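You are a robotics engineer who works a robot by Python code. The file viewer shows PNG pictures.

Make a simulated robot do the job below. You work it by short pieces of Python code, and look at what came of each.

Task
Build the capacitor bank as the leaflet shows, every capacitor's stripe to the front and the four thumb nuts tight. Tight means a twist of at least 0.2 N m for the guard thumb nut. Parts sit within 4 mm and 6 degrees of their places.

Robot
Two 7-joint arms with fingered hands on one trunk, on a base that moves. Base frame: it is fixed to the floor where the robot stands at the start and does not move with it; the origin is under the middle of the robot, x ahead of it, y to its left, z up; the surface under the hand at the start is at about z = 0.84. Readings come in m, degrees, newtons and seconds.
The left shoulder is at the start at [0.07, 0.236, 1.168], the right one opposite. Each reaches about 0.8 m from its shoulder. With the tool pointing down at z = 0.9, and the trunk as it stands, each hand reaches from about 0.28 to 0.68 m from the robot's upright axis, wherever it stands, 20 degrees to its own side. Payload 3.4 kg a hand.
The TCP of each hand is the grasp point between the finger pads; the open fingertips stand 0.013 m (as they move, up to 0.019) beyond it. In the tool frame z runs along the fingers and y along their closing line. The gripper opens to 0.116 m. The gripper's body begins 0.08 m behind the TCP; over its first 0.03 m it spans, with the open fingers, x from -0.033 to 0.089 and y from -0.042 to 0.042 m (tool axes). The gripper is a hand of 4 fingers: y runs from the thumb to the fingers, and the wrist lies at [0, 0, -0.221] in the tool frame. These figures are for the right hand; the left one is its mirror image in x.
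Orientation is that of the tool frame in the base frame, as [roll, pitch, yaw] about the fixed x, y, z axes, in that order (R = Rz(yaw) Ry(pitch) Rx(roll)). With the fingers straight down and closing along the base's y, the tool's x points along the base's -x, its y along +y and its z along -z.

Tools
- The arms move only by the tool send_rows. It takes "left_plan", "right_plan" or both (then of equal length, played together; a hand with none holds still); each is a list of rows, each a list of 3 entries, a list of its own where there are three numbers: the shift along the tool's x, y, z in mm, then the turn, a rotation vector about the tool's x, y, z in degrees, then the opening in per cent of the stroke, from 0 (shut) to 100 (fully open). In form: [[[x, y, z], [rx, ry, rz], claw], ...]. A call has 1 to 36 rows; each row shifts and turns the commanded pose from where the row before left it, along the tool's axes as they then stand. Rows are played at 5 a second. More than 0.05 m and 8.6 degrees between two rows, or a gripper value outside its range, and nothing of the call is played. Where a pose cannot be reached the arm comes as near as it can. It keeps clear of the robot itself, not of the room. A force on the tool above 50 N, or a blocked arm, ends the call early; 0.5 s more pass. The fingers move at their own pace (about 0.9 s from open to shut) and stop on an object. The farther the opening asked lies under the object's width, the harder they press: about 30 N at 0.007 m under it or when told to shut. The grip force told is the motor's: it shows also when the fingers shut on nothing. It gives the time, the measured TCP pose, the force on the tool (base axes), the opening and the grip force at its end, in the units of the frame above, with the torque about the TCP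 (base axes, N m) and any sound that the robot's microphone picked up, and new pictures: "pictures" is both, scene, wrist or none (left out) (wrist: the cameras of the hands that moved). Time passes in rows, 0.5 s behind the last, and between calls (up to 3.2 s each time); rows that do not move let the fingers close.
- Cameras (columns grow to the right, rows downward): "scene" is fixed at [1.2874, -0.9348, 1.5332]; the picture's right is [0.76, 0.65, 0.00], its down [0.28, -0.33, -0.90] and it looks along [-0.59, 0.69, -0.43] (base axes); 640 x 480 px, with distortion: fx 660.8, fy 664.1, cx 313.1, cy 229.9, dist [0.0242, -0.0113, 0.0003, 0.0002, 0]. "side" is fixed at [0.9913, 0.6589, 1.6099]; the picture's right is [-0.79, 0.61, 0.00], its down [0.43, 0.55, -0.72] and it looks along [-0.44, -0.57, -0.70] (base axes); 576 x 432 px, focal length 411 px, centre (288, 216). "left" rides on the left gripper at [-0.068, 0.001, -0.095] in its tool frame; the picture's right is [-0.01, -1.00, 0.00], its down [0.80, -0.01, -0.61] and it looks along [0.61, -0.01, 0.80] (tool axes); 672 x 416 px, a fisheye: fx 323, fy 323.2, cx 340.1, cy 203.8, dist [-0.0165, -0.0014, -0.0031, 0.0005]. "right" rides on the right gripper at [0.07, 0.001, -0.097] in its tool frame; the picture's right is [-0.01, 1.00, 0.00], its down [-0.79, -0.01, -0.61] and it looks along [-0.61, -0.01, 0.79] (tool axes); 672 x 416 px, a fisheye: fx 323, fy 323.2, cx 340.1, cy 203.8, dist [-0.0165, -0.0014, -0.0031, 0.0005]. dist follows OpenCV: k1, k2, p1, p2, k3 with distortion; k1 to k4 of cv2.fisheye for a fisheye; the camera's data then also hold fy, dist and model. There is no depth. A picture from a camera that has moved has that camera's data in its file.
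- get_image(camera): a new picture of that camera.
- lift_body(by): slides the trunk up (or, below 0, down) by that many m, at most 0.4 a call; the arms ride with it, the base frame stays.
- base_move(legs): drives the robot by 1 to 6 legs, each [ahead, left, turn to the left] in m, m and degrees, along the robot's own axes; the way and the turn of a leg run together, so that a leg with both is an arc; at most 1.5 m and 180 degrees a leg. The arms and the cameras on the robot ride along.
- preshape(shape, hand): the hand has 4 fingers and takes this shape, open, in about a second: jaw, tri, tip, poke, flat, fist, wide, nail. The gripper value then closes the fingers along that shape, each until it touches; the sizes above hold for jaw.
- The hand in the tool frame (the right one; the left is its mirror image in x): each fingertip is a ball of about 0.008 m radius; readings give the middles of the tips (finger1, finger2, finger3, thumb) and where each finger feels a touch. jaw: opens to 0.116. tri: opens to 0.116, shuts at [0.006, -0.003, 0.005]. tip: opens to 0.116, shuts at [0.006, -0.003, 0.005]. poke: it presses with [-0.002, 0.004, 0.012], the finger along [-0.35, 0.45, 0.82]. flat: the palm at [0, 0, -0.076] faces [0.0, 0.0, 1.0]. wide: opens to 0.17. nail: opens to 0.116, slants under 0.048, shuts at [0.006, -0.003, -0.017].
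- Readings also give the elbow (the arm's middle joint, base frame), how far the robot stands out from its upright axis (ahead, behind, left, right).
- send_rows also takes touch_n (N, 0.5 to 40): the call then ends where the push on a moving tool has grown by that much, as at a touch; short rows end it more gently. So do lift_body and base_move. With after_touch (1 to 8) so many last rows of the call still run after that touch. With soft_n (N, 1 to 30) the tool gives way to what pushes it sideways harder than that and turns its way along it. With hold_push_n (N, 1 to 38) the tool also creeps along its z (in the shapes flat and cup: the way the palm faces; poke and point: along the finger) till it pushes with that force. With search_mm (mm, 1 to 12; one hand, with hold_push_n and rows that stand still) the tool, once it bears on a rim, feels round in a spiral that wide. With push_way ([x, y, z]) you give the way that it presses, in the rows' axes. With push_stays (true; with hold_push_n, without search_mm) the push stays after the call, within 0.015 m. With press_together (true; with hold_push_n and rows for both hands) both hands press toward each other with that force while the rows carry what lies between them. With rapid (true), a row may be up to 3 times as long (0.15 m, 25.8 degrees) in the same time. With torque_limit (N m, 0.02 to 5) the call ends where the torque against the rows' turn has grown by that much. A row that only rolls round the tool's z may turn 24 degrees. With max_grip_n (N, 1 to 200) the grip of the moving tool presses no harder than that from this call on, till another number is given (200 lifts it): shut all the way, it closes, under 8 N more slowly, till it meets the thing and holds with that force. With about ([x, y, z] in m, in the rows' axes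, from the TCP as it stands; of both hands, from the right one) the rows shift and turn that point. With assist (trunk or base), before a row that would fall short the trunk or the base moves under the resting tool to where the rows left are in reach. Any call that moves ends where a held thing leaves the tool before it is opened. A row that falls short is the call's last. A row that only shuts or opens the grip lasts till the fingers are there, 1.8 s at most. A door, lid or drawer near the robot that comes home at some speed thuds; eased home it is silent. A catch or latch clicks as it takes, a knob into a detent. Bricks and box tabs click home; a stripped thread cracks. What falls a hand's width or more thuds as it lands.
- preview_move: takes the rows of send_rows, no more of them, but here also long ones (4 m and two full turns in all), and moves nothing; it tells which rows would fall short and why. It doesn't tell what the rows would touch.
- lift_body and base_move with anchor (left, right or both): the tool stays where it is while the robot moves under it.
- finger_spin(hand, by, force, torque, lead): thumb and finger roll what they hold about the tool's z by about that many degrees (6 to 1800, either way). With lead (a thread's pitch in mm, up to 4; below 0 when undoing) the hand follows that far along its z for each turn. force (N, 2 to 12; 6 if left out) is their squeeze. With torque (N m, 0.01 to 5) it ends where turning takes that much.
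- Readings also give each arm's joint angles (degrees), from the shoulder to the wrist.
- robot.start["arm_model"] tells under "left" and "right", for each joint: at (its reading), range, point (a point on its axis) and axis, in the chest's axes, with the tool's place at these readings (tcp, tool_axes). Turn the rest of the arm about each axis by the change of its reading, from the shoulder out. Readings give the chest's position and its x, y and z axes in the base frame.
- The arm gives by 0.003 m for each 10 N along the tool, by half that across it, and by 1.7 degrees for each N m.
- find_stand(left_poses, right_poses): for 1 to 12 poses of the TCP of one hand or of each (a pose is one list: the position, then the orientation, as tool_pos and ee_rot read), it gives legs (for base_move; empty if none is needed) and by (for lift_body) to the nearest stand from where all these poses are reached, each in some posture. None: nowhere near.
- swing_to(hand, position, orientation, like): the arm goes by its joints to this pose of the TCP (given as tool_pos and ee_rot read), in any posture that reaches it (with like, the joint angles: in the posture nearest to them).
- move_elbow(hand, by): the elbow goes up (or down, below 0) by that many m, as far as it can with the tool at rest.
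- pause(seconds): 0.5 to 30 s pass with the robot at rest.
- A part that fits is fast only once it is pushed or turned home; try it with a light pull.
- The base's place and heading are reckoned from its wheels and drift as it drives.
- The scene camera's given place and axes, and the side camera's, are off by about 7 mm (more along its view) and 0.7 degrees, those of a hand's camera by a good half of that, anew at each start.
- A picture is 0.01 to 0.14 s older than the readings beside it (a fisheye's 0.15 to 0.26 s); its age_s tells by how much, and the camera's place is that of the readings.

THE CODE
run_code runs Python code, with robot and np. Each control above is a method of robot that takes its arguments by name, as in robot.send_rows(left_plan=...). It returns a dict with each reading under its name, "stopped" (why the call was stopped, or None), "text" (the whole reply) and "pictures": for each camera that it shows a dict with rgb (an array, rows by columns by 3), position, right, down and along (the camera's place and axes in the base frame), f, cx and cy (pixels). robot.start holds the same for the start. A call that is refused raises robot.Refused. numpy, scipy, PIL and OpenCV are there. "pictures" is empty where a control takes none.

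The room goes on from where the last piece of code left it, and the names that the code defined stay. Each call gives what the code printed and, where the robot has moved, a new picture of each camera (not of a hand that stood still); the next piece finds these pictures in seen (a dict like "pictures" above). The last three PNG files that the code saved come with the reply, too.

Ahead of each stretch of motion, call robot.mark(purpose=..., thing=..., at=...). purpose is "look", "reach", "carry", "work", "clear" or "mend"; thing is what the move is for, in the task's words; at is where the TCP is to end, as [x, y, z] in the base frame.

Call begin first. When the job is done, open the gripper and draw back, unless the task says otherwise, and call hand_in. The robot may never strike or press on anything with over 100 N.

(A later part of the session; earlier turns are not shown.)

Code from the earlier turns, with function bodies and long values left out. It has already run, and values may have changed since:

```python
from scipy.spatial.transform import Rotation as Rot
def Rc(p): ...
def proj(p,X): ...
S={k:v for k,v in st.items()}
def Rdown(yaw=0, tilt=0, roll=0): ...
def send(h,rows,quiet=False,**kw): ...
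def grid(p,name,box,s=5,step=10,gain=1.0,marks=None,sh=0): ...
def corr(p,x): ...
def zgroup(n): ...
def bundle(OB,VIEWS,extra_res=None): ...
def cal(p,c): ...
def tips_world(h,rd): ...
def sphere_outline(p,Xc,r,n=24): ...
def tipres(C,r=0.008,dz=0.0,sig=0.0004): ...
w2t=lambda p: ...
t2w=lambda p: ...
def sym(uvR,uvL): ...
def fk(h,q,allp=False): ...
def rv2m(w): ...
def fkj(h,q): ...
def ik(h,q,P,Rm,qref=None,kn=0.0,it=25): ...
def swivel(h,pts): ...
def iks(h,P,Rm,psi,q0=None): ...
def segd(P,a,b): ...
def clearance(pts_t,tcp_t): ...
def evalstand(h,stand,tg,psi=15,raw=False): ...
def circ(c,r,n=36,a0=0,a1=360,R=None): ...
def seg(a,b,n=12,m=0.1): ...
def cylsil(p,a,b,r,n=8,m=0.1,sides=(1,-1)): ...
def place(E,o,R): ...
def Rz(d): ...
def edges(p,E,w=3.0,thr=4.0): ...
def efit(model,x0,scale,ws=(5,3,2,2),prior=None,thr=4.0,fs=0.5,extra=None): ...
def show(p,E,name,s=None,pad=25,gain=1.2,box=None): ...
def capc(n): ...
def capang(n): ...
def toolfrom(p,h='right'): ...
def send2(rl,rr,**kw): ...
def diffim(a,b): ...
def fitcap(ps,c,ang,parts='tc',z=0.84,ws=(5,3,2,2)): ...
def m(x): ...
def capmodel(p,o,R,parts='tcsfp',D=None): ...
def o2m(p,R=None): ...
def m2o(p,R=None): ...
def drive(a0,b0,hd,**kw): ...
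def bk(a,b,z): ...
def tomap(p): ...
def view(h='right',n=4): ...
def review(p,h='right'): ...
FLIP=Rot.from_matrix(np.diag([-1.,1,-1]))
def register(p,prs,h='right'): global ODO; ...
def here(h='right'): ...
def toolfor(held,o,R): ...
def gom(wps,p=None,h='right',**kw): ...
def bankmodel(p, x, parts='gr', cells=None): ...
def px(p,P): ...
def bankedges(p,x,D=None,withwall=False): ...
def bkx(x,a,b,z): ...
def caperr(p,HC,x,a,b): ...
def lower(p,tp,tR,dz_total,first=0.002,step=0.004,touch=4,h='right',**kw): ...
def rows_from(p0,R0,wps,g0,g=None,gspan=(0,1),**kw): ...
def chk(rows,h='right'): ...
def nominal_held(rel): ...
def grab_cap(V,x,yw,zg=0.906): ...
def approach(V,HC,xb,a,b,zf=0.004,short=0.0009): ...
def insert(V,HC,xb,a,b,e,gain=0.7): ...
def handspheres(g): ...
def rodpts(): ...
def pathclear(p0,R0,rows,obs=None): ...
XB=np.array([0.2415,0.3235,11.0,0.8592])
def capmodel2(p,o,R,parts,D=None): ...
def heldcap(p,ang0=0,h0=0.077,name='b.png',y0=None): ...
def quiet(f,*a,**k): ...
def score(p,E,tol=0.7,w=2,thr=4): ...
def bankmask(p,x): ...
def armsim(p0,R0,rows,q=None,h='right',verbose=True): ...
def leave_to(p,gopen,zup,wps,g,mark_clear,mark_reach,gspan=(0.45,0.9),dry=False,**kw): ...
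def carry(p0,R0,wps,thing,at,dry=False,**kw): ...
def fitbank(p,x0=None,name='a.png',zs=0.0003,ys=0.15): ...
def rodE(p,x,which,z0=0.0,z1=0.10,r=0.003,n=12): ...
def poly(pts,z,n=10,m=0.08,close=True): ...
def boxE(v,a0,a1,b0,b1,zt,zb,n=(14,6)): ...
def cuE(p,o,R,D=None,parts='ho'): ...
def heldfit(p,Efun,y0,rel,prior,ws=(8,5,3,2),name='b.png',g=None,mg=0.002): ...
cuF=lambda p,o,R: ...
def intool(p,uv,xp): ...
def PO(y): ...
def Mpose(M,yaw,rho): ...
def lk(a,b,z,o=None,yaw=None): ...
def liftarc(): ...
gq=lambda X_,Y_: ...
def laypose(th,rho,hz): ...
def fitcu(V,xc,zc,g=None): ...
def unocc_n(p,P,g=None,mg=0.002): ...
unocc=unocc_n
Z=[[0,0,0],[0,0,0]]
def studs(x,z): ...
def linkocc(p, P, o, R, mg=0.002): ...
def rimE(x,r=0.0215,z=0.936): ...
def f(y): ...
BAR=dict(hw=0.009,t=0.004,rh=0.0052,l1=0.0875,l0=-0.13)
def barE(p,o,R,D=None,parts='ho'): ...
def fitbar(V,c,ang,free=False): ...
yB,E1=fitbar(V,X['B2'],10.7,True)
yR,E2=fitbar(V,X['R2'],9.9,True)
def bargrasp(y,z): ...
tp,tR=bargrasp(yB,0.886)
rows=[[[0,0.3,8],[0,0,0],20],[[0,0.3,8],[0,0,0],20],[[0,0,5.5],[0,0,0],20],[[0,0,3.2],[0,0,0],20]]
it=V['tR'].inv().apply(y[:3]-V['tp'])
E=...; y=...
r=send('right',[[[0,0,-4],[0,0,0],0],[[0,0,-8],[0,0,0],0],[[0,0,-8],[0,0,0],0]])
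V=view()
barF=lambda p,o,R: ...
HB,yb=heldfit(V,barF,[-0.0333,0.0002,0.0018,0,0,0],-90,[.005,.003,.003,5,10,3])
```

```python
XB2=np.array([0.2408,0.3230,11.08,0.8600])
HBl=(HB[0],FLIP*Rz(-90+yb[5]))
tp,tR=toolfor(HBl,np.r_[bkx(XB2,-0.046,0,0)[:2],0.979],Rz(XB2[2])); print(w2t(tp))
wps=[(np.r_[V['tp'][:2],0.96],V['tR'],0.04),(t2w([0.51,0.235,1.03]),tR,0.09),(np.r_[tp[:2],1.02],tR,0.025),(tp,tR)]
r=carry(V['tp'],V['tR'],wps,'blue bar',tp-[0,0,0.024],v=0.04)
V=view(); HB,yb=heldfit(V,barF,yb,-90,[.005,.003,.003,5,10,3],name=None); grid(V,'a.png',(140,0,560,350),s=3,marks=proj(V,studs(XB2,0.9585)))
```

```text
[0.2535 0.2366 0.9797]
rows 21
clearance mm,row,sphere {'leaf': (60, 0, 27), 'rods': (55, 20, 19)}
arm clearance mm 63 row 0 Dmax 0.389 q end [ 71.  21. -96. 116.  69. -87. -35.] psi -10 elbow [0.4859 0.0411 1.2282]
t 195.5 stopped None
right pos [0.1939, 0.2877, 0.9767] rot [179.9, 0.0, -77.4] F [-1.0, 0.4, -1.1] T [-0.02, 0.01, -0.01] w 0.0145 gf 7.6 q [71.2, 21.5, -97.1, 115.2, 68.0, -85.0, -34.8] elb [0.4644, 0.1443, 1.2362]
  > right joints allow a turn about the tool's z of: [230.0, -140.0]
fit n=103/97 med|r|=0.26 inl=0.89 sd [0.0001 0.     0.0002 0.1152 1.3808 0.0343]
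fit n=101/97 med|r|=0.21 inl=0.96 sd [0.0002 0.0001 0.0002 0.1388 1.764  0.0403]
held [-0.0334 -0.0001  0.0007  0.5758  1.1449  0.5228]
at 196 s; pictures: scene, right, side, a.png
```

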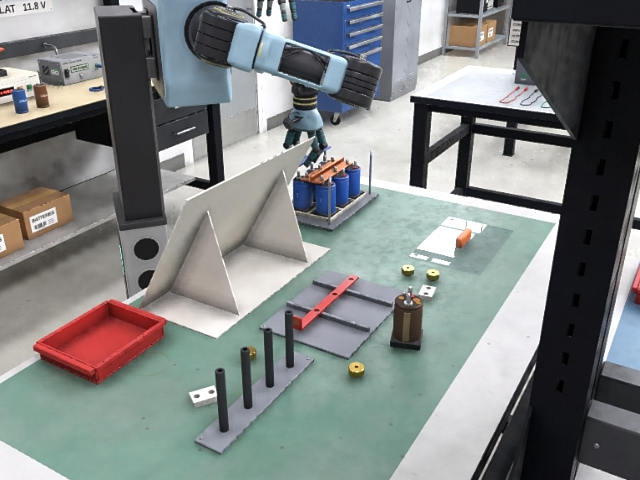

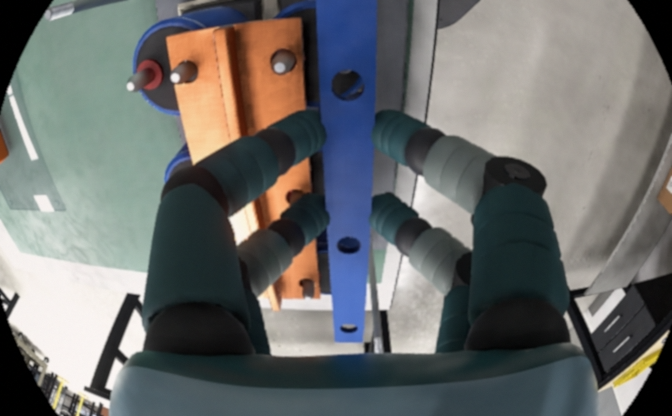

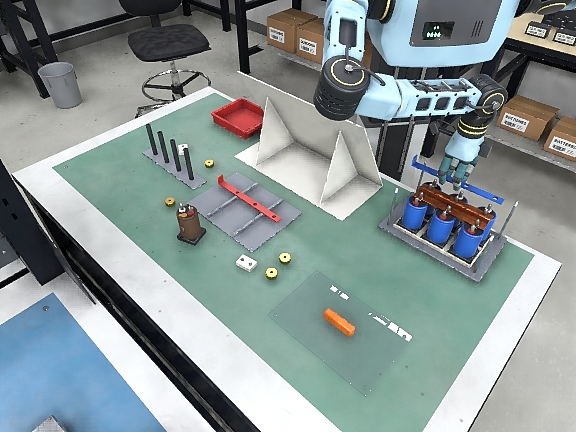

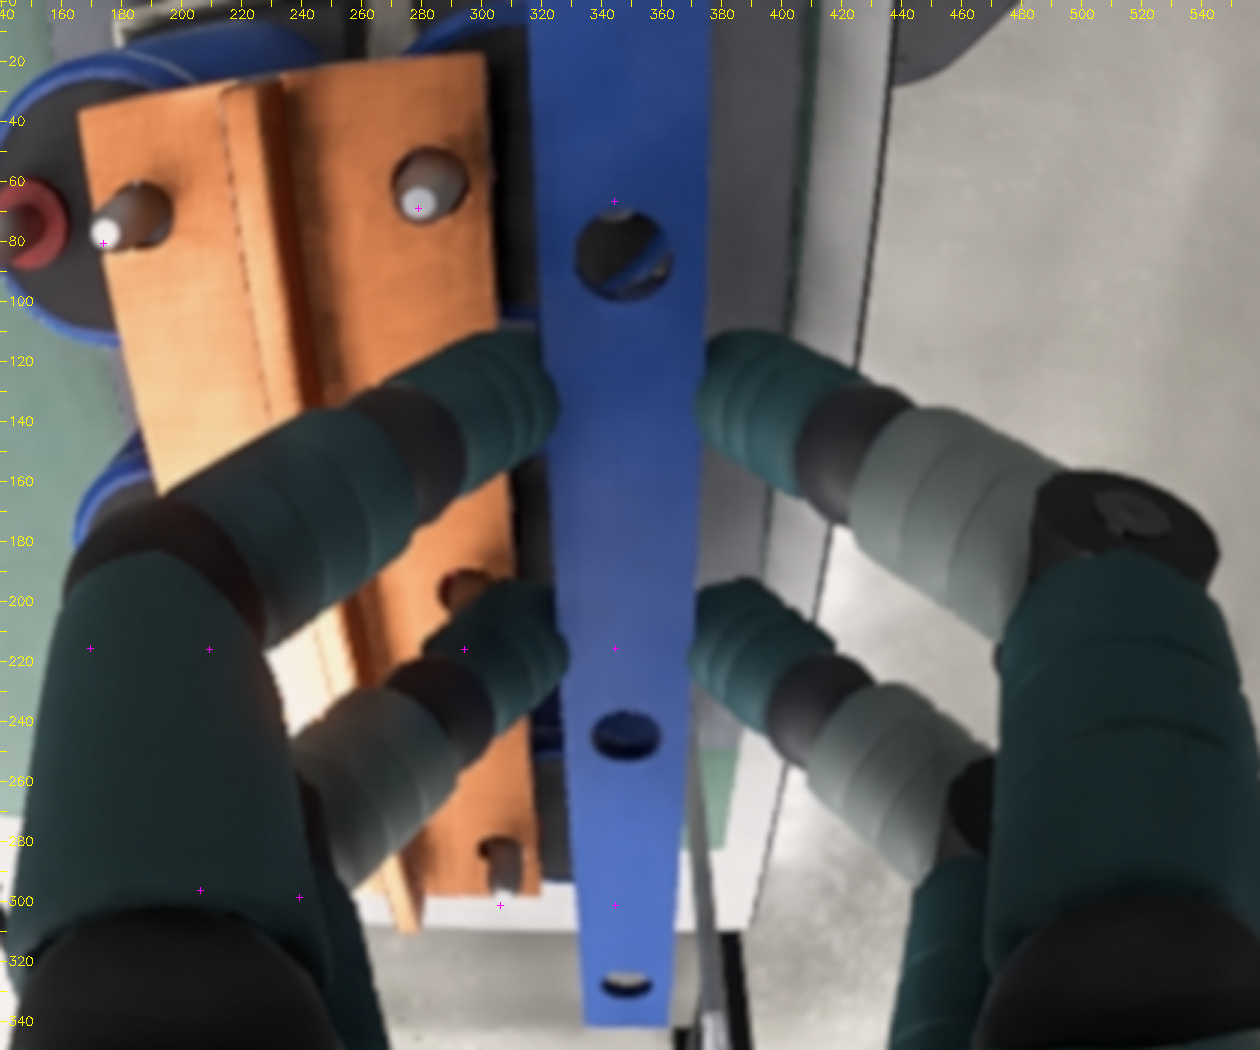

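```python
def barocc(p,P,o,R,mg=0.002):
    c=R.inv().apply(p['position']-o); q=R.inv().apply(P[:,:3]-o); ok=np.ones(len(P),bool)
    for z in (0,-0.004):
        t=(z-c[2])/(q[:,2]-c[2]); x=c+(q-c)*t[:,None]
        ok&=~((abs(x[:,0])<0.009+mg)&(x[:,1]<0.0875+mg)&(t<1))
    return ok
oB=V['tp']+V['tR'].apply(HB[0]); RB_=V['tR']*HB[1]; print(oB,RB_.as_euler('xyz',degrees=True))
def linkE(y): return cuE(V,y[:3],Rz(y[3]),parts='o')
y=np.r_[XB2[:2],0.9435,XB2[2]]; mk=unocc(V,linkE(y))&barocc(V,linkE(y),oB,RB_)
yl=efit(lambda y:[(V,linkE(y)[mk])],y,[1e-3]*3+[1],(5,3,2,2),prior=[.01,.01,.005,2]); print('link',yl)
def studE(p,y,which,rt=0.002):
    x=np.r_[y[:2],y[3],0]; E=[]
    for a,b in which:
        E.append(circ(bkx(x,a,b,y[2]),rt,12)); E.append(cylsil(p,bkx(x,a,b,y[2]-0.013),bkx(x,a,b,y[2]-0.005),0.0036,4))
    return np.vstack(E)
wh=[(-0.022,-0.07),(0.022,-0.07),(0.046,-0.07),(-0.022,0.07)]
y0=np.r_[XB2[:2],yl[2]+0.0145,XB2[2]]
ys=efit(lambda y:[(V,studE(V,y,wh))],y0,[1e-3]*3+[1],(4,3,2,1.5),prior=[.01,.01,.001,0.3]); print('studs',ys)
show(V,np.vstack([linkE(yl)[mk],studE(V,ys,wh)]),'a.png',s=4)
xs=np.r_[ys[:2],ys[3],0]
for b in(-0.07,0,0.07): print(b,Rz(-ys[3]).apply(oB+RB_.apply([0,b,0])-bkx(xs,-0.046,b,ys[2]))*1000)
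```

```text
[0.1939 0.316  0.9761] [ 0.6599  1.3156 11.6957]
fit n=24/20 med|r|=0.13 inl=0.92 sd [0.0001 0.0001 0.0004 0.1014]
link [ 0.2419  0.3228  0.9437 11.0867]
fit n=72/80 med|r|=0.31 inl=0.78 sd [0.0001 0.0001 0.0002 0.0747]
studs [ 0.2407  0.3217  0.9574 11.2526]
a.png box (101, 0, 344, 325) s 4
-0.07 [-0.5486  3.5613 17.8941]
0 [-1.0714  3.5547 18.7002]
0.07 [-1.5942  3.5481 19.5062]
at 196 s; pictures: a.png
```

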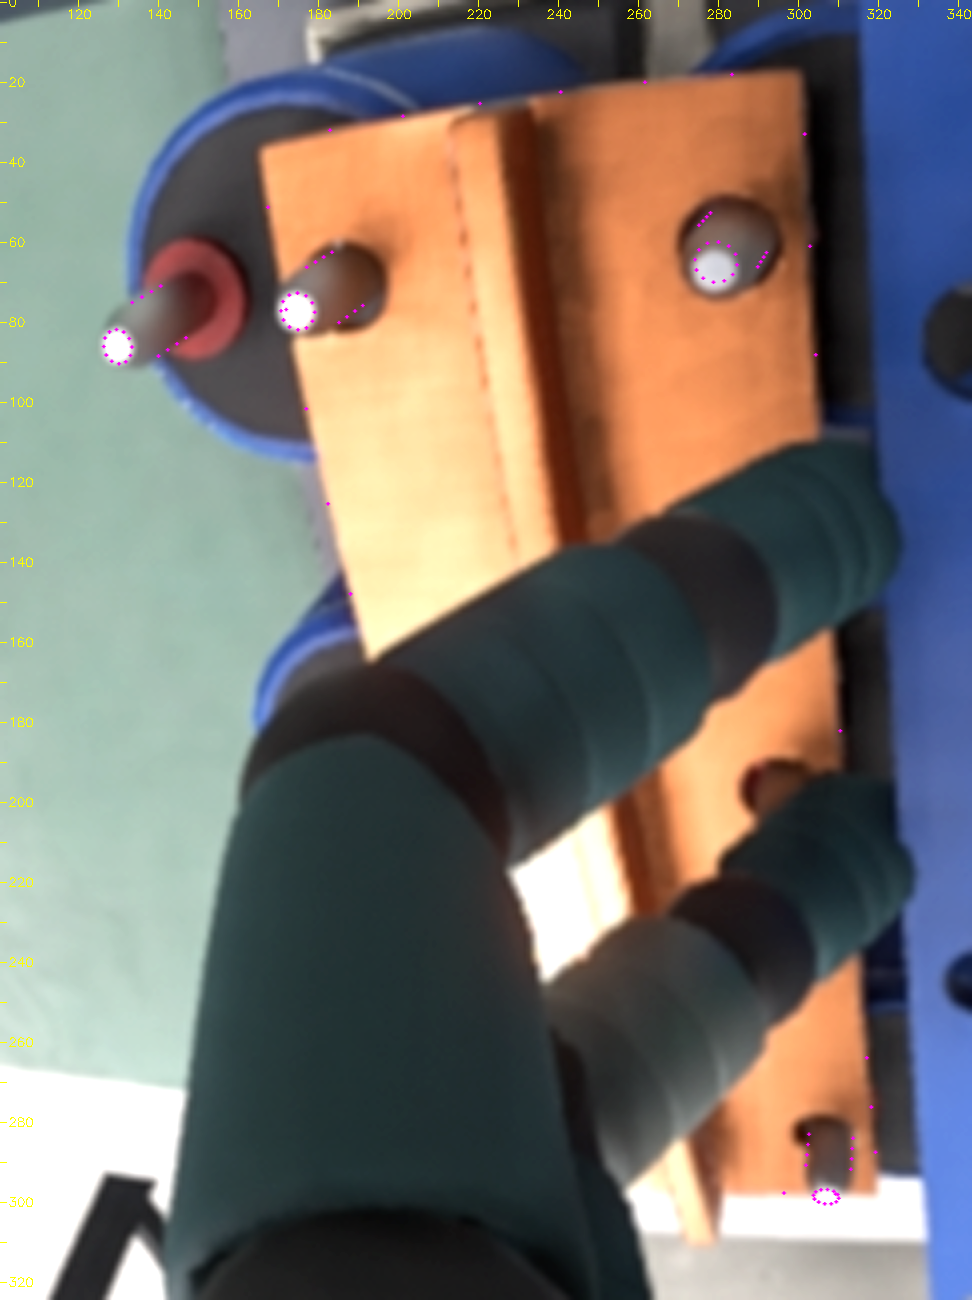

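```python
def corr(V,oH,RH,dxy_bank,dyaw,level=1.0):
    """new tool pose: held origin moved by dxy (bank axes), turned by dyaw, levelled about the bank's a axis"""
    e=(Rz(-11.1)*RH).as_euler('xyz',degrees=True)
    dR=Rz(dyaw)*Rot.from_rotvec(Rz(11.1).apply([np.radians(-e[0]*level),0,0]))
    o2=oH+Rz(11.1).apply(np.r_[dxy_bank,0]); return o2+dR.apply(V['tp']-oH),dR*V['tR']
tp,tR=corr(V,oB,RB_,[0.0009,-0.0027],-0.45,0.8); print(tp-V['tp'])
robot.mark(purpose='carry',thing='blue bar',at=[float(v) for v in m2o(tp-[0,0,0.02])])
r=lower(V,tp,tR,0.0225,first=0.003,step=0.0035,touch=4)
V=view(); HB,yb=heldfit(V,barF,yb,-90,[.005,.003,.003,5,10,3],name=None); print(V['tp']+V['tR'].apply(HB[0])); grid(V,'a.png',(140,0,560,350),s=3); print(S['right_fingertips'])
```

```text
[ 0.0011 -0.0025  0.0003]
t 197.4 stopped None
right pos [0.1963, 0.2856, 0.9553] rot [-179.9, -0.3, -78.0] F [-0.5, 0.1, 0.1] T [0.07, -0.04, -0.03] w 0.0145 gf 8.1 q [69.3, 21.2, -99.0, 113.5, 65.7, -83.5, -34.9] elb [0.461, 0.1408, 1.2238]
  > right joints allow a turn about the tool's z of: [230.0, -140.0]
sank mm 21.4
Traceback (most recent call last):
  File "code89", line 9, in <module>
    V=view(); HB,yb=heldfit(V,barF,yb,-90,[.005,.003,.003,5,10,3],name=None); print(V['tp']+V['tR'].apply(HB[0])); grid(V,'a.png',(140,0,560,350),s=3); print(S['right_fingertips'])
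  File "code27", line 7, in view
    raw=avg(h,n); p=tomap(cal(raw,h)); tp,tR=toolfrom(raw,h); p['tp'],p['tR']=o2m(tp,tR); p['raw']=raw; p['odo']=ODO.copy(); return p
                          ~~~^^^^^^^
  File "code12", line 2, in cal
    def cal(p,c): return corr(p,CAL[c])
                         ~~~~^^^^^^^^^^
TypeError: corr() missing 3 required positional arguments: 'RH', 'dxy_bank', and 'dyaw'
at 197 s; pictures: scene, right, side
```

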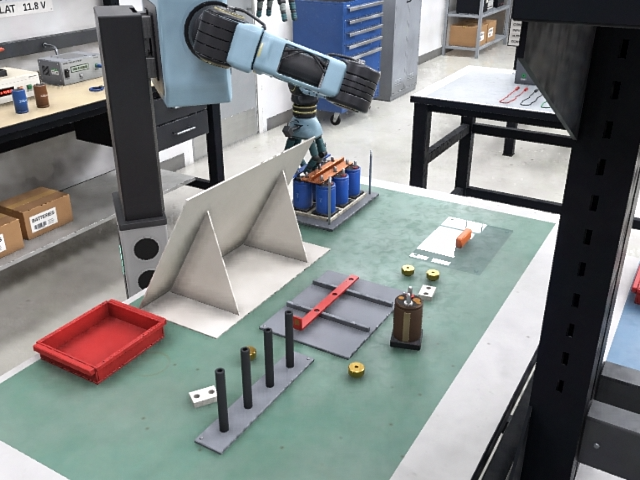

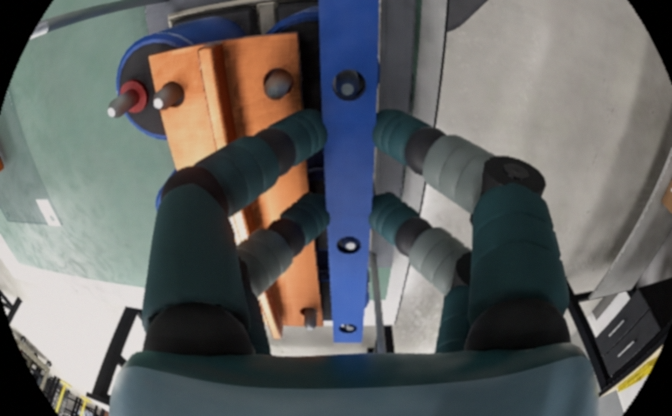

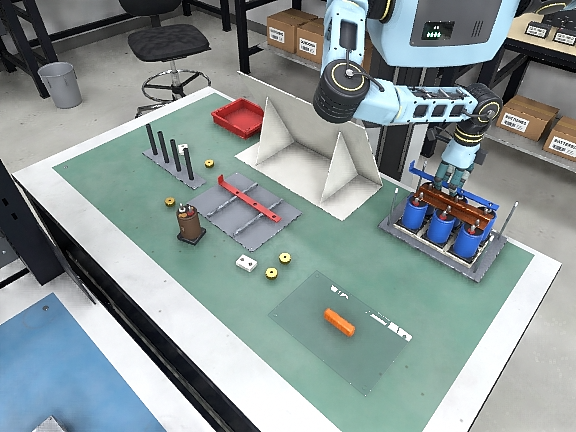

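```python
nudge=corr
import linecache
def corr(p,x):
    c=dict(p); R=Rc(p); c['position']=p['position']+R@x[:3]; R2=R@Rot.from_rotvec(x[3:6]).as_matrix()
    c['right'],c['down'],c['along']=R2.T; return c
V=view(); HB,yb=heldfit(V,barF,yb,-90,[.005,.003,.003,5,10,3],name=None); oB=V['tp']+V['tR'].apply(HB[0]); RB_=V['tR']*HB[1]; print(oB,V['tp']); grid(V,'a.png',(240,0,460,350),s=3); print(S['right_fingertips'])
y=yl.copy(); mk=unocc(V,linkE(y))&barocc(V,linkE(y),oB,RB_)
print(efit(lambda y:[(V,linkE(y)[mk])],y,[1e-3]*3+[1],(5,3,2,2),prior=[.01,.01,.005,2]))
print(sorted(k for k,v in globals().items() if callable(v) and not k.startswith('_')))
```

```text
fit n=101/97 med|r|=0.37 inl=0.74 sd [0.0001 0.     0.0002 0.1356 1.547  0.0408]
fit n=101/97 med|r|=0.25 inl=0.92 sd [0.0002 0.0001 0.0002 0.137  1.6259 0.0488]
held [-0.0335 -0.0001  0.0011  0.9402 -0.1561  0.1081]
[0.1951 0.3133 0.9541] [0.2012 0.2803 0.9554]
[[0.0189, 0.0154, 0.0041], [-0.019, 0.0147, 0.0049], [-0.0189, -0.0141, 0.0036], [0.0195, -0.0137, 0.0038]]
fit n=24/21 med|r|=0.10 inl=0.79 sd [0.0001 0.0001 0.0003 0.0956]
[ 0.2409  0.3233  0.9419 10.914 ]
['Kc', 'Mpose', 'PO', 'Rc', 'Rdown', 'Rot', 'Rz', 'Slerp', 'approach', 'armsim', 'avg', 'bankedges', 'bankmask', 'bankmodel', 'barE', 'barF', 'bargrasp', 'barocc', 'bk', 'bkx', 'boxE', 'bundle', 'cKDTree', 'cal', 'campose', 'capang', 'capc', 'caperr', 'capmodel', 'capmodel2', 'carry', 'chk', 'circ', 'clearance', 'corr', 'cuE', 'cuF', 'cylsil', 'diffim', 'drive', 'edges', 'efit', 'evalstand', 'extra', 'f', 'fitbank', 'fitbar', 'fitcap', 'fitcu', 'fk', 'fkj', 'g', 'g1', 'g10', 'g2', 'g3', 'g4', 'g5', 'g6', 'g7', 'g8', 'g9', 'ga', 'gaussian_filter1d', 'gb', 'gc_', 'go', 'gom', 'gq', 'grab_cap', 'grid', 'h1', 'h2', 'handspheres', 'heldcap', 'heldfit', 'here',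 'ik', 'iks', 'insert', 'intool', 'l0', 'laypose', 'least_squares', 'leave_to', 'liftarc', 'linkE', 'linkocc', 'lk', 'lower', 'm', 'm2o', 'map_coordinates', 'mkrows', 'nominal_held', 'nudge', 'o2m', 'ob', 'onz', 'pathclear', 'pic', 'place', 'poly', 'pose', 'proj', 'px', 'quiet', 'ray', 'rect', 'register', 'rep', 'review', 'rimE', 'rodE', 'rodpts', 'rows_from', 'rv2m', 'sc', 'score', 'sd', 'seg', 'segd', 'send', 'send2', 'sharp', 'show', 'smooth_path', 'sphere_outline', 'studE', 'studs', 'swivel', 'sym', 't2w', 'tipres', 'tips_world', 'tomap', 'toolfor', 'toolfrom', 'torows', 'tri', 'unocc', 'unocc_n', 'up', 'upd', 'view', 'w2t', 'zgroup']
at 197 s; pictures: a.png
```

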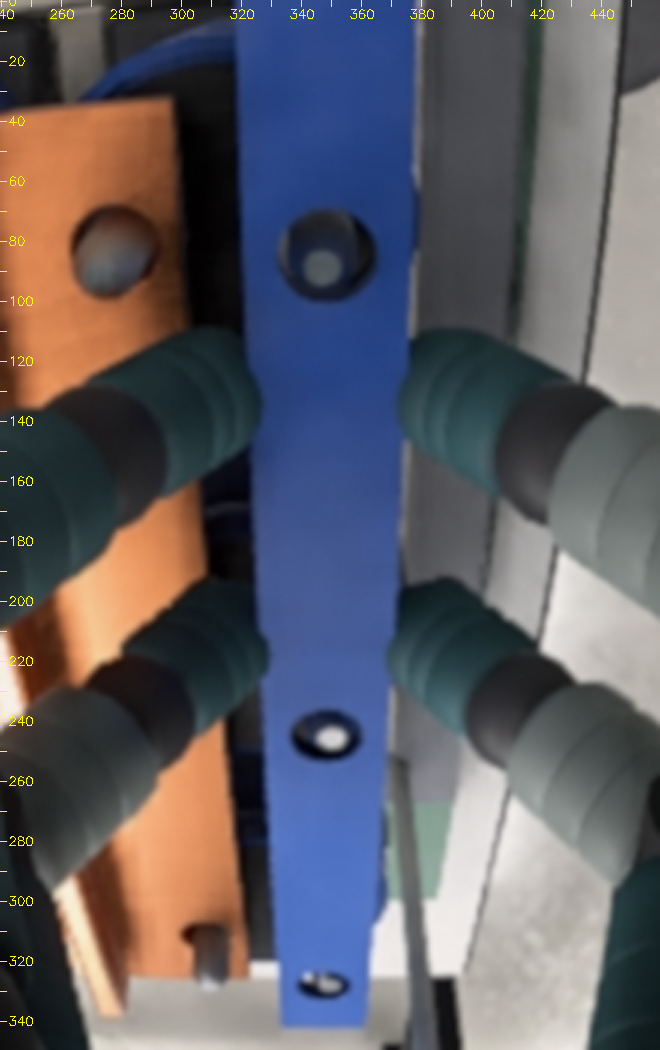

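```python
robot.mark(purpose='clear',thing='blue bar',at=[float(v) for v in m2o(V['tp']+[0,0,0.05])])
r=send('right',[Z+[19],Z+[19]])
V=view(); y,E=fitbar(V,oB-[0,0,0.012],11.1); show(V,E,'a.png',box=(240,0,460,350),s=3)
```

```text
t 198.8 stopped None
right pos [0.1945, 0.2844, 0.9561] rot [-179.9, -0.4, -78.0] F [-2.8, -1.0, 3.9] T [-0.01, 0.02, 0.03] w 0.0211 gf 0.0 q [69.3, 21.3, -99.0, 113.5, 65.8, -83.4, -35.0] elb [0.461, 0.1408, 1.2238]
  > right joints allow a turn about the tool's z of: [230.0, -140.0]
fit n=76/100 med|r|=0.27 inl=0.78 sd [0.0001 0.0002 0.0003 0.057  0.0001 0.     0.     0.    ]
[ 0.1933  0.3175  0.9358 11.5809  0.0102  0.0051  0.0875  0.004 ] [0.2518 0.2735 0.9358]
a.png box (240, 0, 460, 350) s 3
at 199 s; pictures: scene, right, side, a.png
```

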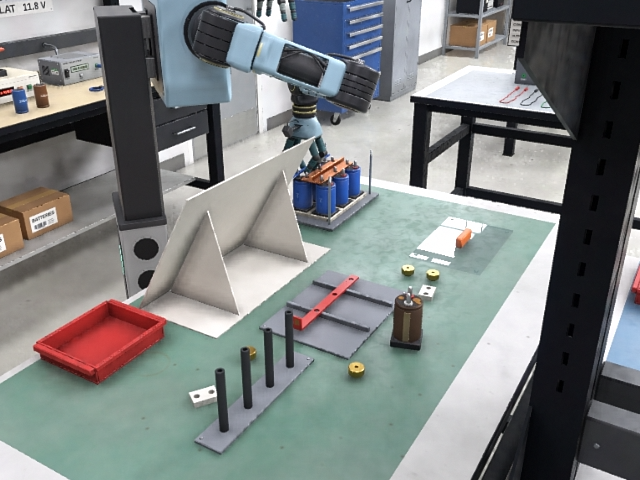

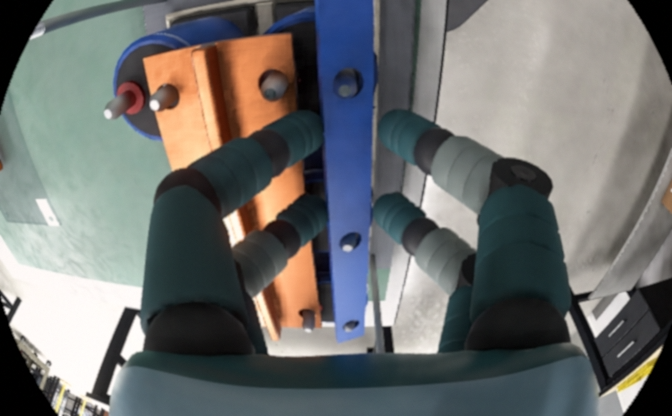

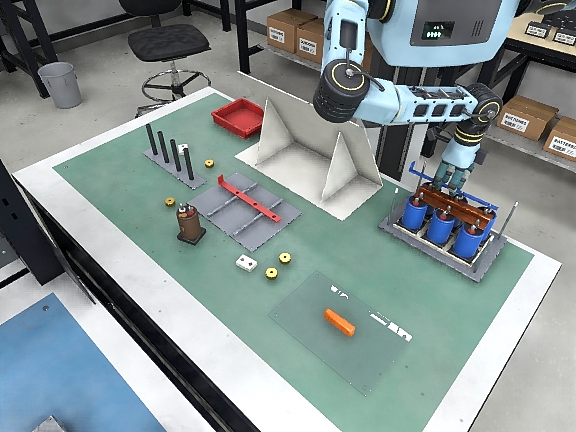

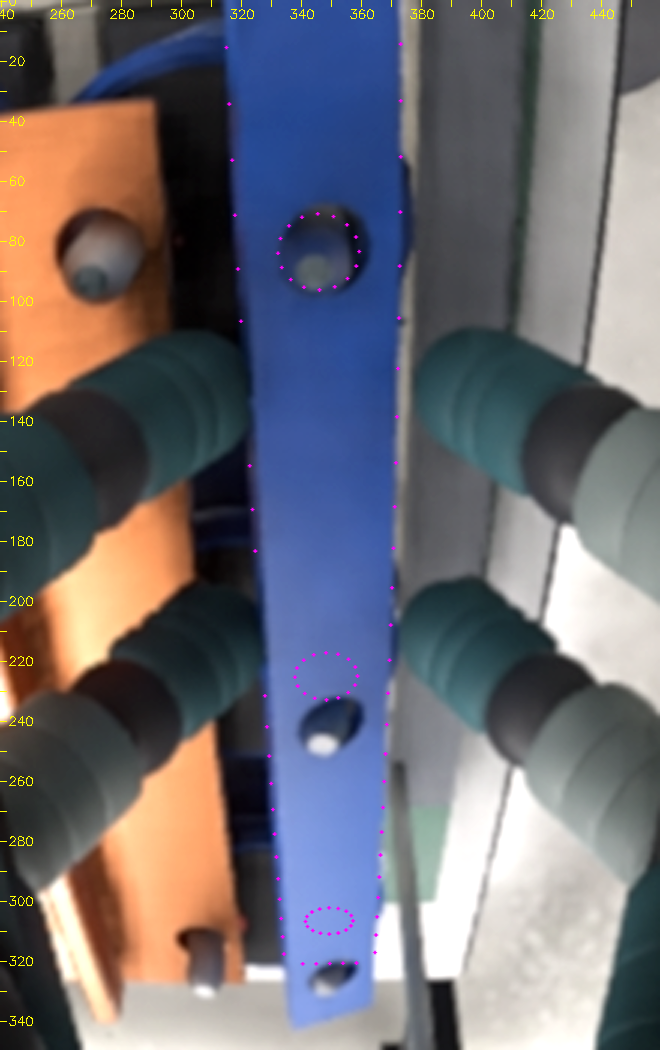

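```python
r=send('right',[[[0,0,-1.5],[0,0,0],27],Z+[27]]); print(S['right_fingertips'])
V=view(); y,E=fitbar(V,oB-[0,0,0.012],11.1); show(V,E,'a.png',box=(240,0,460,350),s=3)
```

```text
t 199.9 stopped None
right pos [0.1967, 0.2842, 0.9577] rot [-179.5, -0.5, -78.0] F [-0.9, 0.4, -0.8] T [0.01, -0.04, -0.02] w 0.0295 gf 0.0 q [69.5, 21.3, -99.0, 113.7, 65.8, -83.7, -34.7] elb [0.461, 0.1408, 1.2238]
  > right joints allow a turn about the tool's z of: [230.0, -140.0]
[[0.019, 0.0162, 0.0033], [-0.0186, 0.0169, 0.0035], [-0.0187, -0.0204, 0.0028], [0.0171, -0.0213, 0.0045]]
fit n=103/101 med|r|=0.22 inl=0.86 sd [0.0001 0.0001 0.0002 0.0411 0.     0.     0.     0.    ]
[ 0.1951  0.3126  0.9425 12.1222  0.009   0.0051  0.0875  0.004 ] [0.2525 0.2683 0.9425]
a.png box (240, 0, 460, 350) s 3
at 200 s; pictures: scene, right, side, a.png
```

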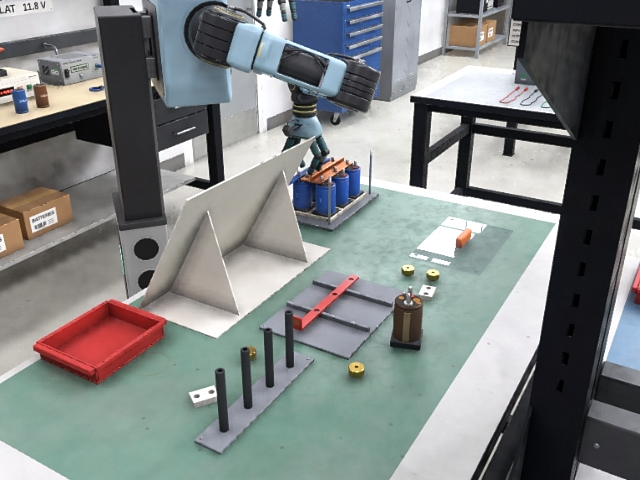

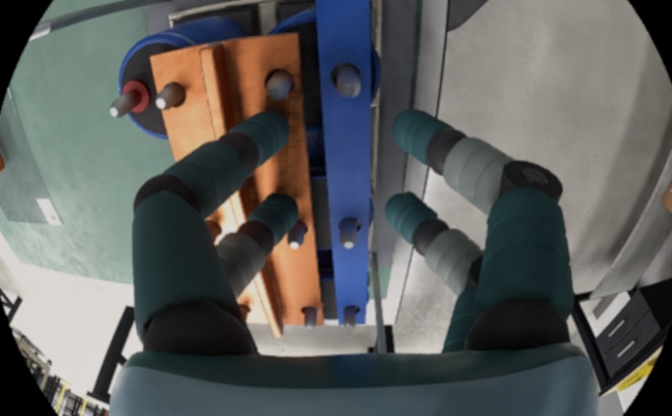

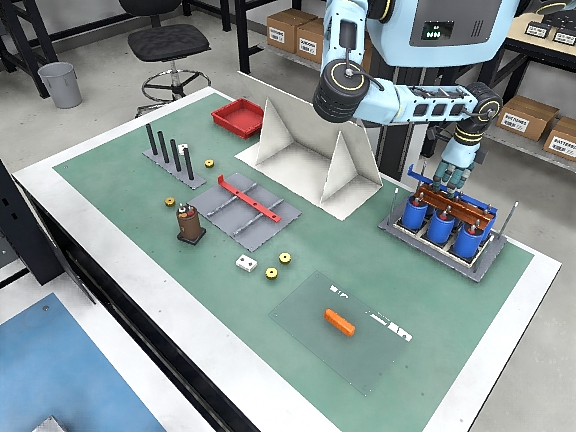

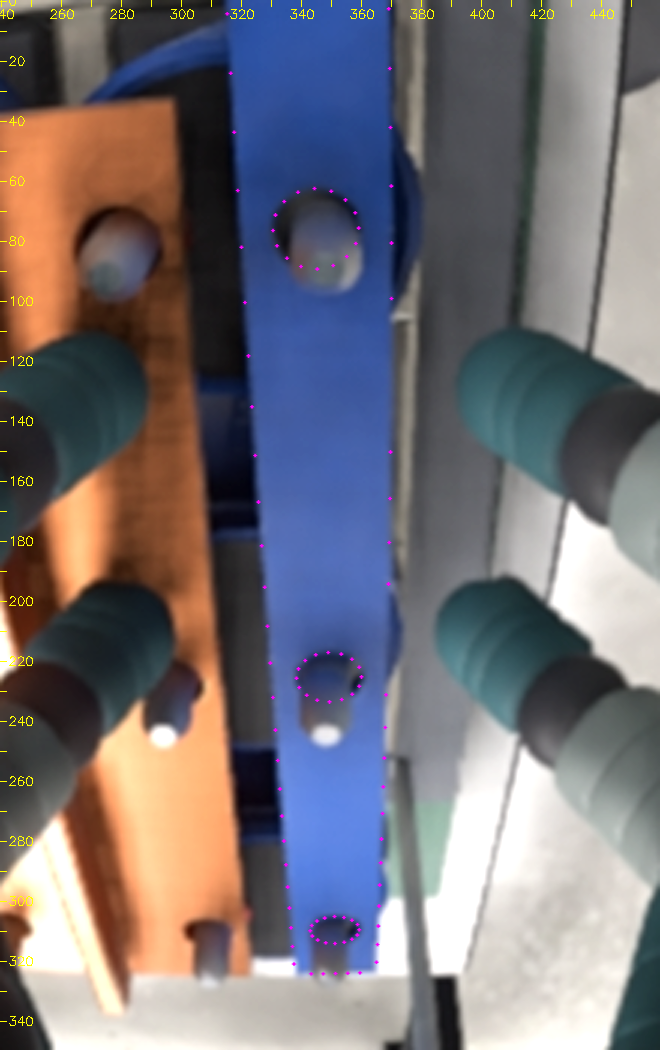

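```python
tp,tR=bargrasp(yR,0.889)
wps=[(t2w([0.51,0.20,1.03]),V['tR'],0.10),(np.r_[tp[:2],0.97],tR,0.06),(tp,tR)]
rows=rows_from(V['tp'],V['tR'],[(np.r_[V['tp'][:2],1.015],V['tR'],0.025)]+wps,27,27,w=8.2); chk(rows); cl=pathclear(V['tp'],V['tR'],rows); ac,q=armsim(V['tp'],V['tR'],rows); print(len(rows))
assert cl['leaf'][0]>20 and ac>0.03 and cl['rods'][0]>10
robot.mark(purpose='reach',thing='red bar',at=[float(v) for v in m2o(bargrasp(yR,0.863)[0])])
r=send('right',rows)
V=view(); y,E=fitbar(V,yR[:3],yR[3]); show(V,E,'a.png',box=(200,0,500,340),s=3)
print('in tool',V['tR'].inv().apply(y[:3]-V['tp']),(V['tR']*FLIP.inv()).as_euler('xyz',degrees=True))
```

```text
clearance mm,row,sphere {'leaf': (66, 5, 28), 'rods': (52, 0, 19)}
arm clearance mm 74 row 0 Dmax 0.362 q end [  66.  113. -117.  115.   75.  -42. -124.] psi 37 elbow [ 0.4096 -0.3291  1.3411]
19
t 205.0 stopped None
right pos [0.5763, -0.0597, 0.8894] rot [179.7, -0.3, -78.6] F [-0.1, 0.4, -0.3] T [0.04, -0.01, -0.02] w 0.0314 gf 0.1 q [64.4, 111.9, -115.4, 114.5, 75.7, -41.9, -122.9] elb [0.4781, -0.228, 1.3441]
  > right joints allow a turn about the tool's z of: [310.0, -50.0]
fit n=111/103 med|r|=0.14 inl=0.99 sd [0.0001 0.0001 0.0002 0.0421 0.     0.     0.     0.    ]
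[ 0.5645 -0.0397  0.8599 10.0969  0.0091  0.0051  0.0875  0.004 ] [ 0.5458 -0.1496  0.8599]
a.png box (200, 0, 500, 340) s 3
in tool [-0.034   0.0025  0.0313] [  0.2759   0.3308 100.2138]
at 205 s; pictures: scene, right, side, a.png
```

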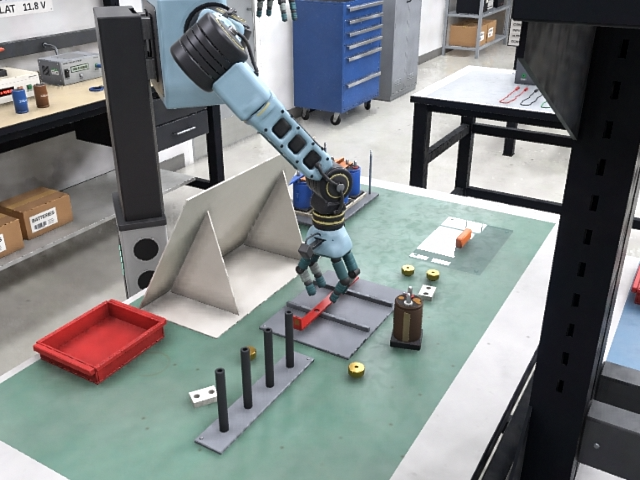

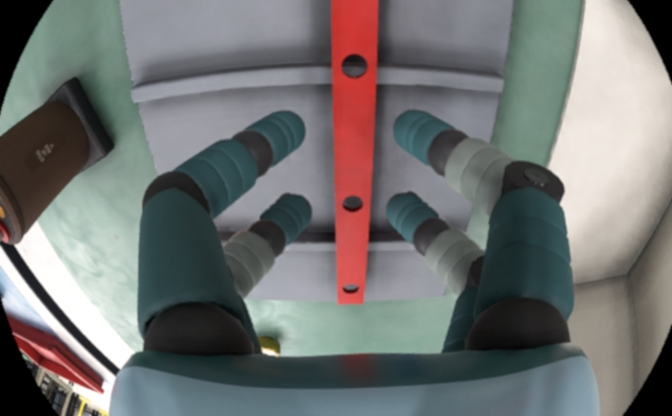

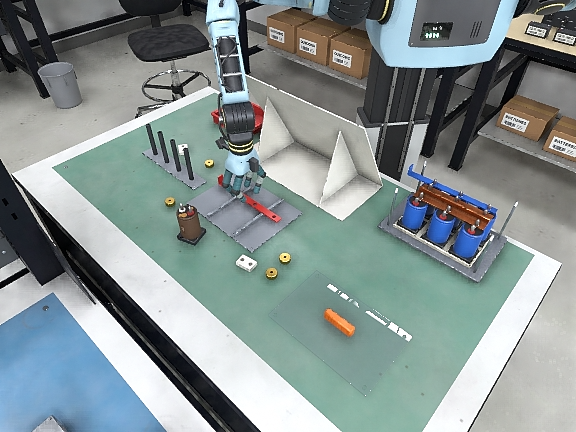

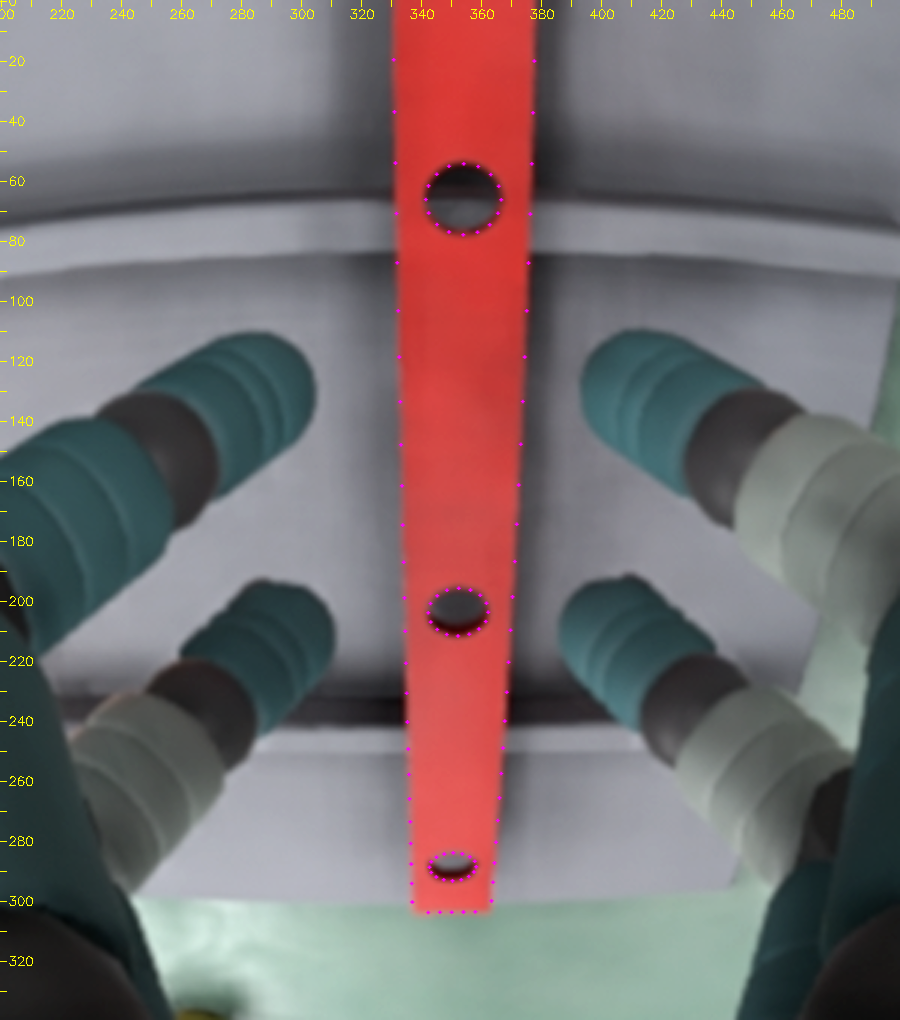

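```python
rows=[[[0,1.3,10],[0,0,0],24],[[0,0.9,9],[0,0,0],22],[[0,0,6],[0,0,0],20],[[0,0,3.0],[0,0,0],20]]
r=send('right',rows,touch_n=3)
V=view(); y,E=fitbar(V,y[:3],y[3]); it=V['tR'].inv().apply(y[:3]-V['tp']); print('in tool',it)
if not r['stopped'] and abs(it[2]-0.0026)<0.001 and abs(it[1])<0.0015:
    r=send('right',[Z+[0],Z+[0]],max_grip_n=8)
    robot.mark(purpose='carry',thing='red bar',at=[float(v) for v in m2o(bkx(XB,0.046,-0.0335,0.097))])
    r=send('right',[[[0,0,-4],[0,0,0],0],[[0,0,-8],[0,0,0],0],[[0,0,-8],[0,0,0],0]])
    V=view(); HB,yb=heldfit(V,barF,[it[0],0,it[2]-0.0005,0,0,0],-90,[.005,.003,.003,5,10,3]); print(S['right_fingertips'])
```

```text
t 206.7 stopped None
right pos [0.572, -0.0602, 0.8616] rot [179.8, -0.4, -78.5] F [-0.5, -0.1, 0.1] T [-0.01, 0.01, 0.01] w 0.023 gf 0.0 q [63.1, 106.3, -119.2, 110.4, 73.8, -36.6, -119.4] elb [0.4929, -0.2148, 1.3332]
  > right joints allow a turn about the tool's z of: [310.0, -50.0]
fit n=110/104 med|r|=0.16 inl=0.97 sd [0.0001 0.0001 0.0001 0.0399 0.     0.     0.     0.    ]
[ 0.565  -0.0405  0.86   10.0617  0.0091  0.0051  0.0875  0.004 ] [ 0.5461 -0.1505  0.86  ]
in tool [-0.032   0.0002  0.0035]
t 207.9 stopped None
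right pos [0.5718, -0.0602, 0.8612] rot [179.8, -0.3, -78.5] F [-0.7, -0.3, 1.0] T [0.0, 0.04, -0.06] w 0.0148 gf 7.5 q [63.1, 106.2, -119.3, 110.4, 73.7, -36.5, -119.3] elb [0.4929, -0.2148, 1.3332]
  > right joints allow a turn about the tool's z of: [310.0, -50.0]
t 209.0 stopped None
right pos [0.5723, -0.0613, 0.8813] rot [179.8, -0.3, -78.5] F [-0.8, 0.4, -1.8] T [-0.01, 0.04, 0.0] w 0.0148 gf 8.0 q [64.1, 111.3, -116.4, 114.3, 74.8, -40.7, -121.9] elb [0.4797, -0.2308, 1.3391]
  > right joints allow a turn about the tool's z of: [310.0, -50.0]
fit n=100/94 med|r|=0.23 inl=0.93 sd [0.0001 0.     0.0002 0.1162 1.3403 0.0322]
fit n=99/94 med|r|=0.20 inl=0.97 sd [0.0001 0.0001 0.0002 0.1482 1.7481 0.0394]
held [-0.0321  0.      0.0014  0.2132  0.2794 -0.9097]
b.png box (298, 0, 408, 364) s 2.4725274725274726
[[0.0189, 0.0148, 0.0036], [-0.0194, 0.0148, 0.0042], [-0.0188, -0.0137, 0.0046], [0.018, -0.0141, 0.0038]]
at 209 s; pictures: scene, right, side, b.png
```

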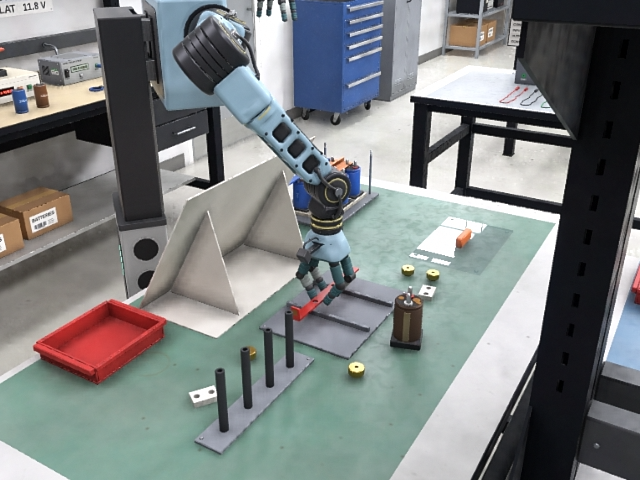

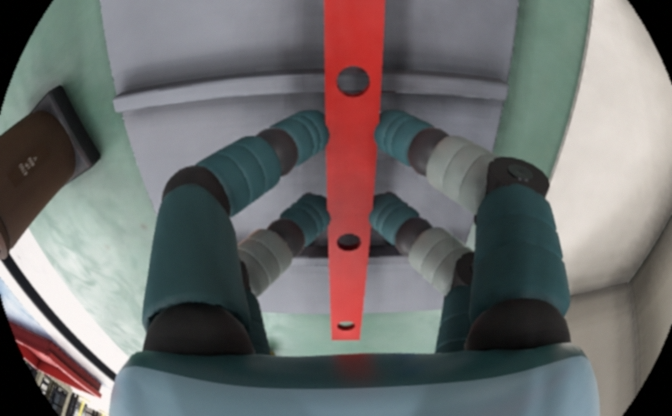

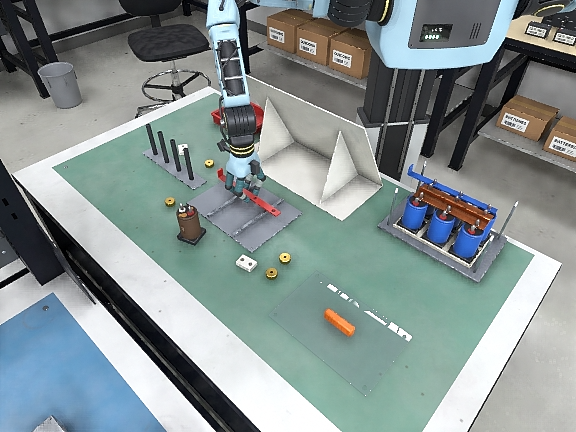

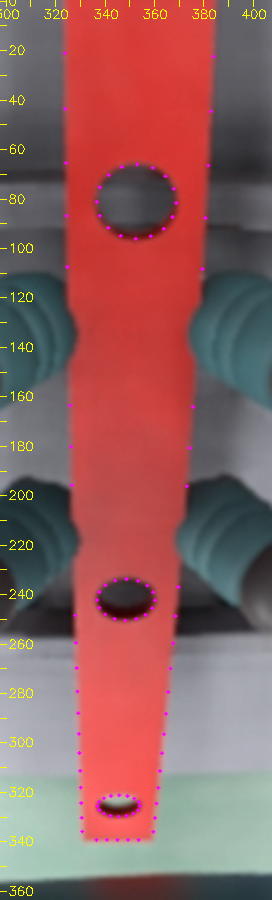

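```python
HBl=(HB[0],FLIP*Rz(-90+yb[5]))
tp,tR=toolfor(HBl,np.r_[bkx(XB2,0.046,-0.002,0)[:2],0.979],Rz(XB2[2])); print(w2t(tp))
wps=[(np.r_[V['tp'][:2],0.96],V['tR'],0.04),(t2w([0.53,0.235,1.03]),tR,0.09),(np.r_[tp[:2],1.02],tR,0.025),(tp,tR)]
r=carry(V['tp'],V['tR'],wps,'red bar',tp-[0,0,0.022],v=0.04)
V=view(); HB,yb=heldfit(V,barF,yb,-90,[.005,.003,.003,5,10,3],name=None)
oB=V['tp']+V['tR'].apply(HB[0]); RB_=V['tR']*HB[1]; print(oB,RB_.as_euler('xyz',degrees=True))
y=yl.copy(); mk=unocc(V,linkE(y))&barocc(V,linkE(y),oB,RB_)
yl=efit(lambda y:[(V,linkE(y)[mk])],y,[1e-3]*3+[1],(5,3,2,2),prior=[.01,.01,.005,2]); print('link',yl)
wh=[(-0.022,-0.07),(0.022,-0.07),(-0.046,-0.07),(0.022,0.07)]
y0=np.r_[yl[:2]-[0.001,0.0005],yl[2]+0.0138,XB2[2]]
ys=efit(lambda y:[(V,studE(V,y,wh))],y0,[1e-3]*3+[1],(4,3,2,1.5),prior=[.01,.01,.001,0.3]); print('studs',ys)
show(V,np.vstack([linkE(yl)[mk],studE(V,ys,wh)]),'a.png',box=(300,0,620,340),s=3.5)
xs=np.r_[ys[:2],ys[3],0]
for b in(-0.07,0,0.07): print(b,Rz(-ys[3]).apply(oB+RB_.apply([0,b,0])-bkx(xs,0.046,b,ys[2]))*1000)
```

```text
[0.3458 0.2353 0.9804]
rows 19
clearance mm,row,sphere {'leaf': (85, 15, 28), 'rods': (54, 18, 13)}
arm clearance mm 82 row 18 Dmax 0.401 q end [ 72.  34. -93. 114.  72. -84. -51.] psi -7 elbow [ 0.518  -0.0134  1.2399]
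t 214.3 stopped None
right pos [0.2867, 0.3063, 0.9785] rot [-179.9, 0.1, -76.6] F [0.9, -0.3, -1.4] T [0.03, -0.01, 0.03] w 0.0148 gf 7.9 q [72.6, 35.2, -93.3, 114.2, 71.2, -83.7, -51.0] elb [0.5051, 0.0971, 1.2451]
  > right joints allow a turn about the tool's z of: [240.0, -120.0]
fit n=100/94 med|r|=0.28 inl=0.84 sd [0.0001 0.     0.0002 0.1227 1.3223 0.0367]
fit n=98/94 med|r|=0.20 inl=0.97 sd [0.0002 0.0001 0.0002 0.1482 1.6031 0.0432]
held [-0.0324 -0.0001  0.0019  0.5621 -1.5273 -1.027 ]
[0.2861 0.3317 0.979 ] [ 0.6658 -1.4924 10.9235]
fit n=16/13 med|r|=0.05 inl=1.00 sd [0.0004 0.0001 0.0003 0.3148]
link [ 0.2427  0.3227  0.9447 10.9275]
fit n=76/80 med|r|=0.42 inl=0.75 sd [0.0001 0.0001 0.0002 0.0697]
studs [ 0.2416  0.3222  0.9572 10.7912]
a.png box (300, 0, 620, 340) s 3.5
-0.07 [-0.2586  0.9639 20.9331]
0 [-0.4414  0.9589 21.7463]
0.07 [-0.6243  0.954  22.5594]
at 214 s; pictures: scene, right, side, a.png
```

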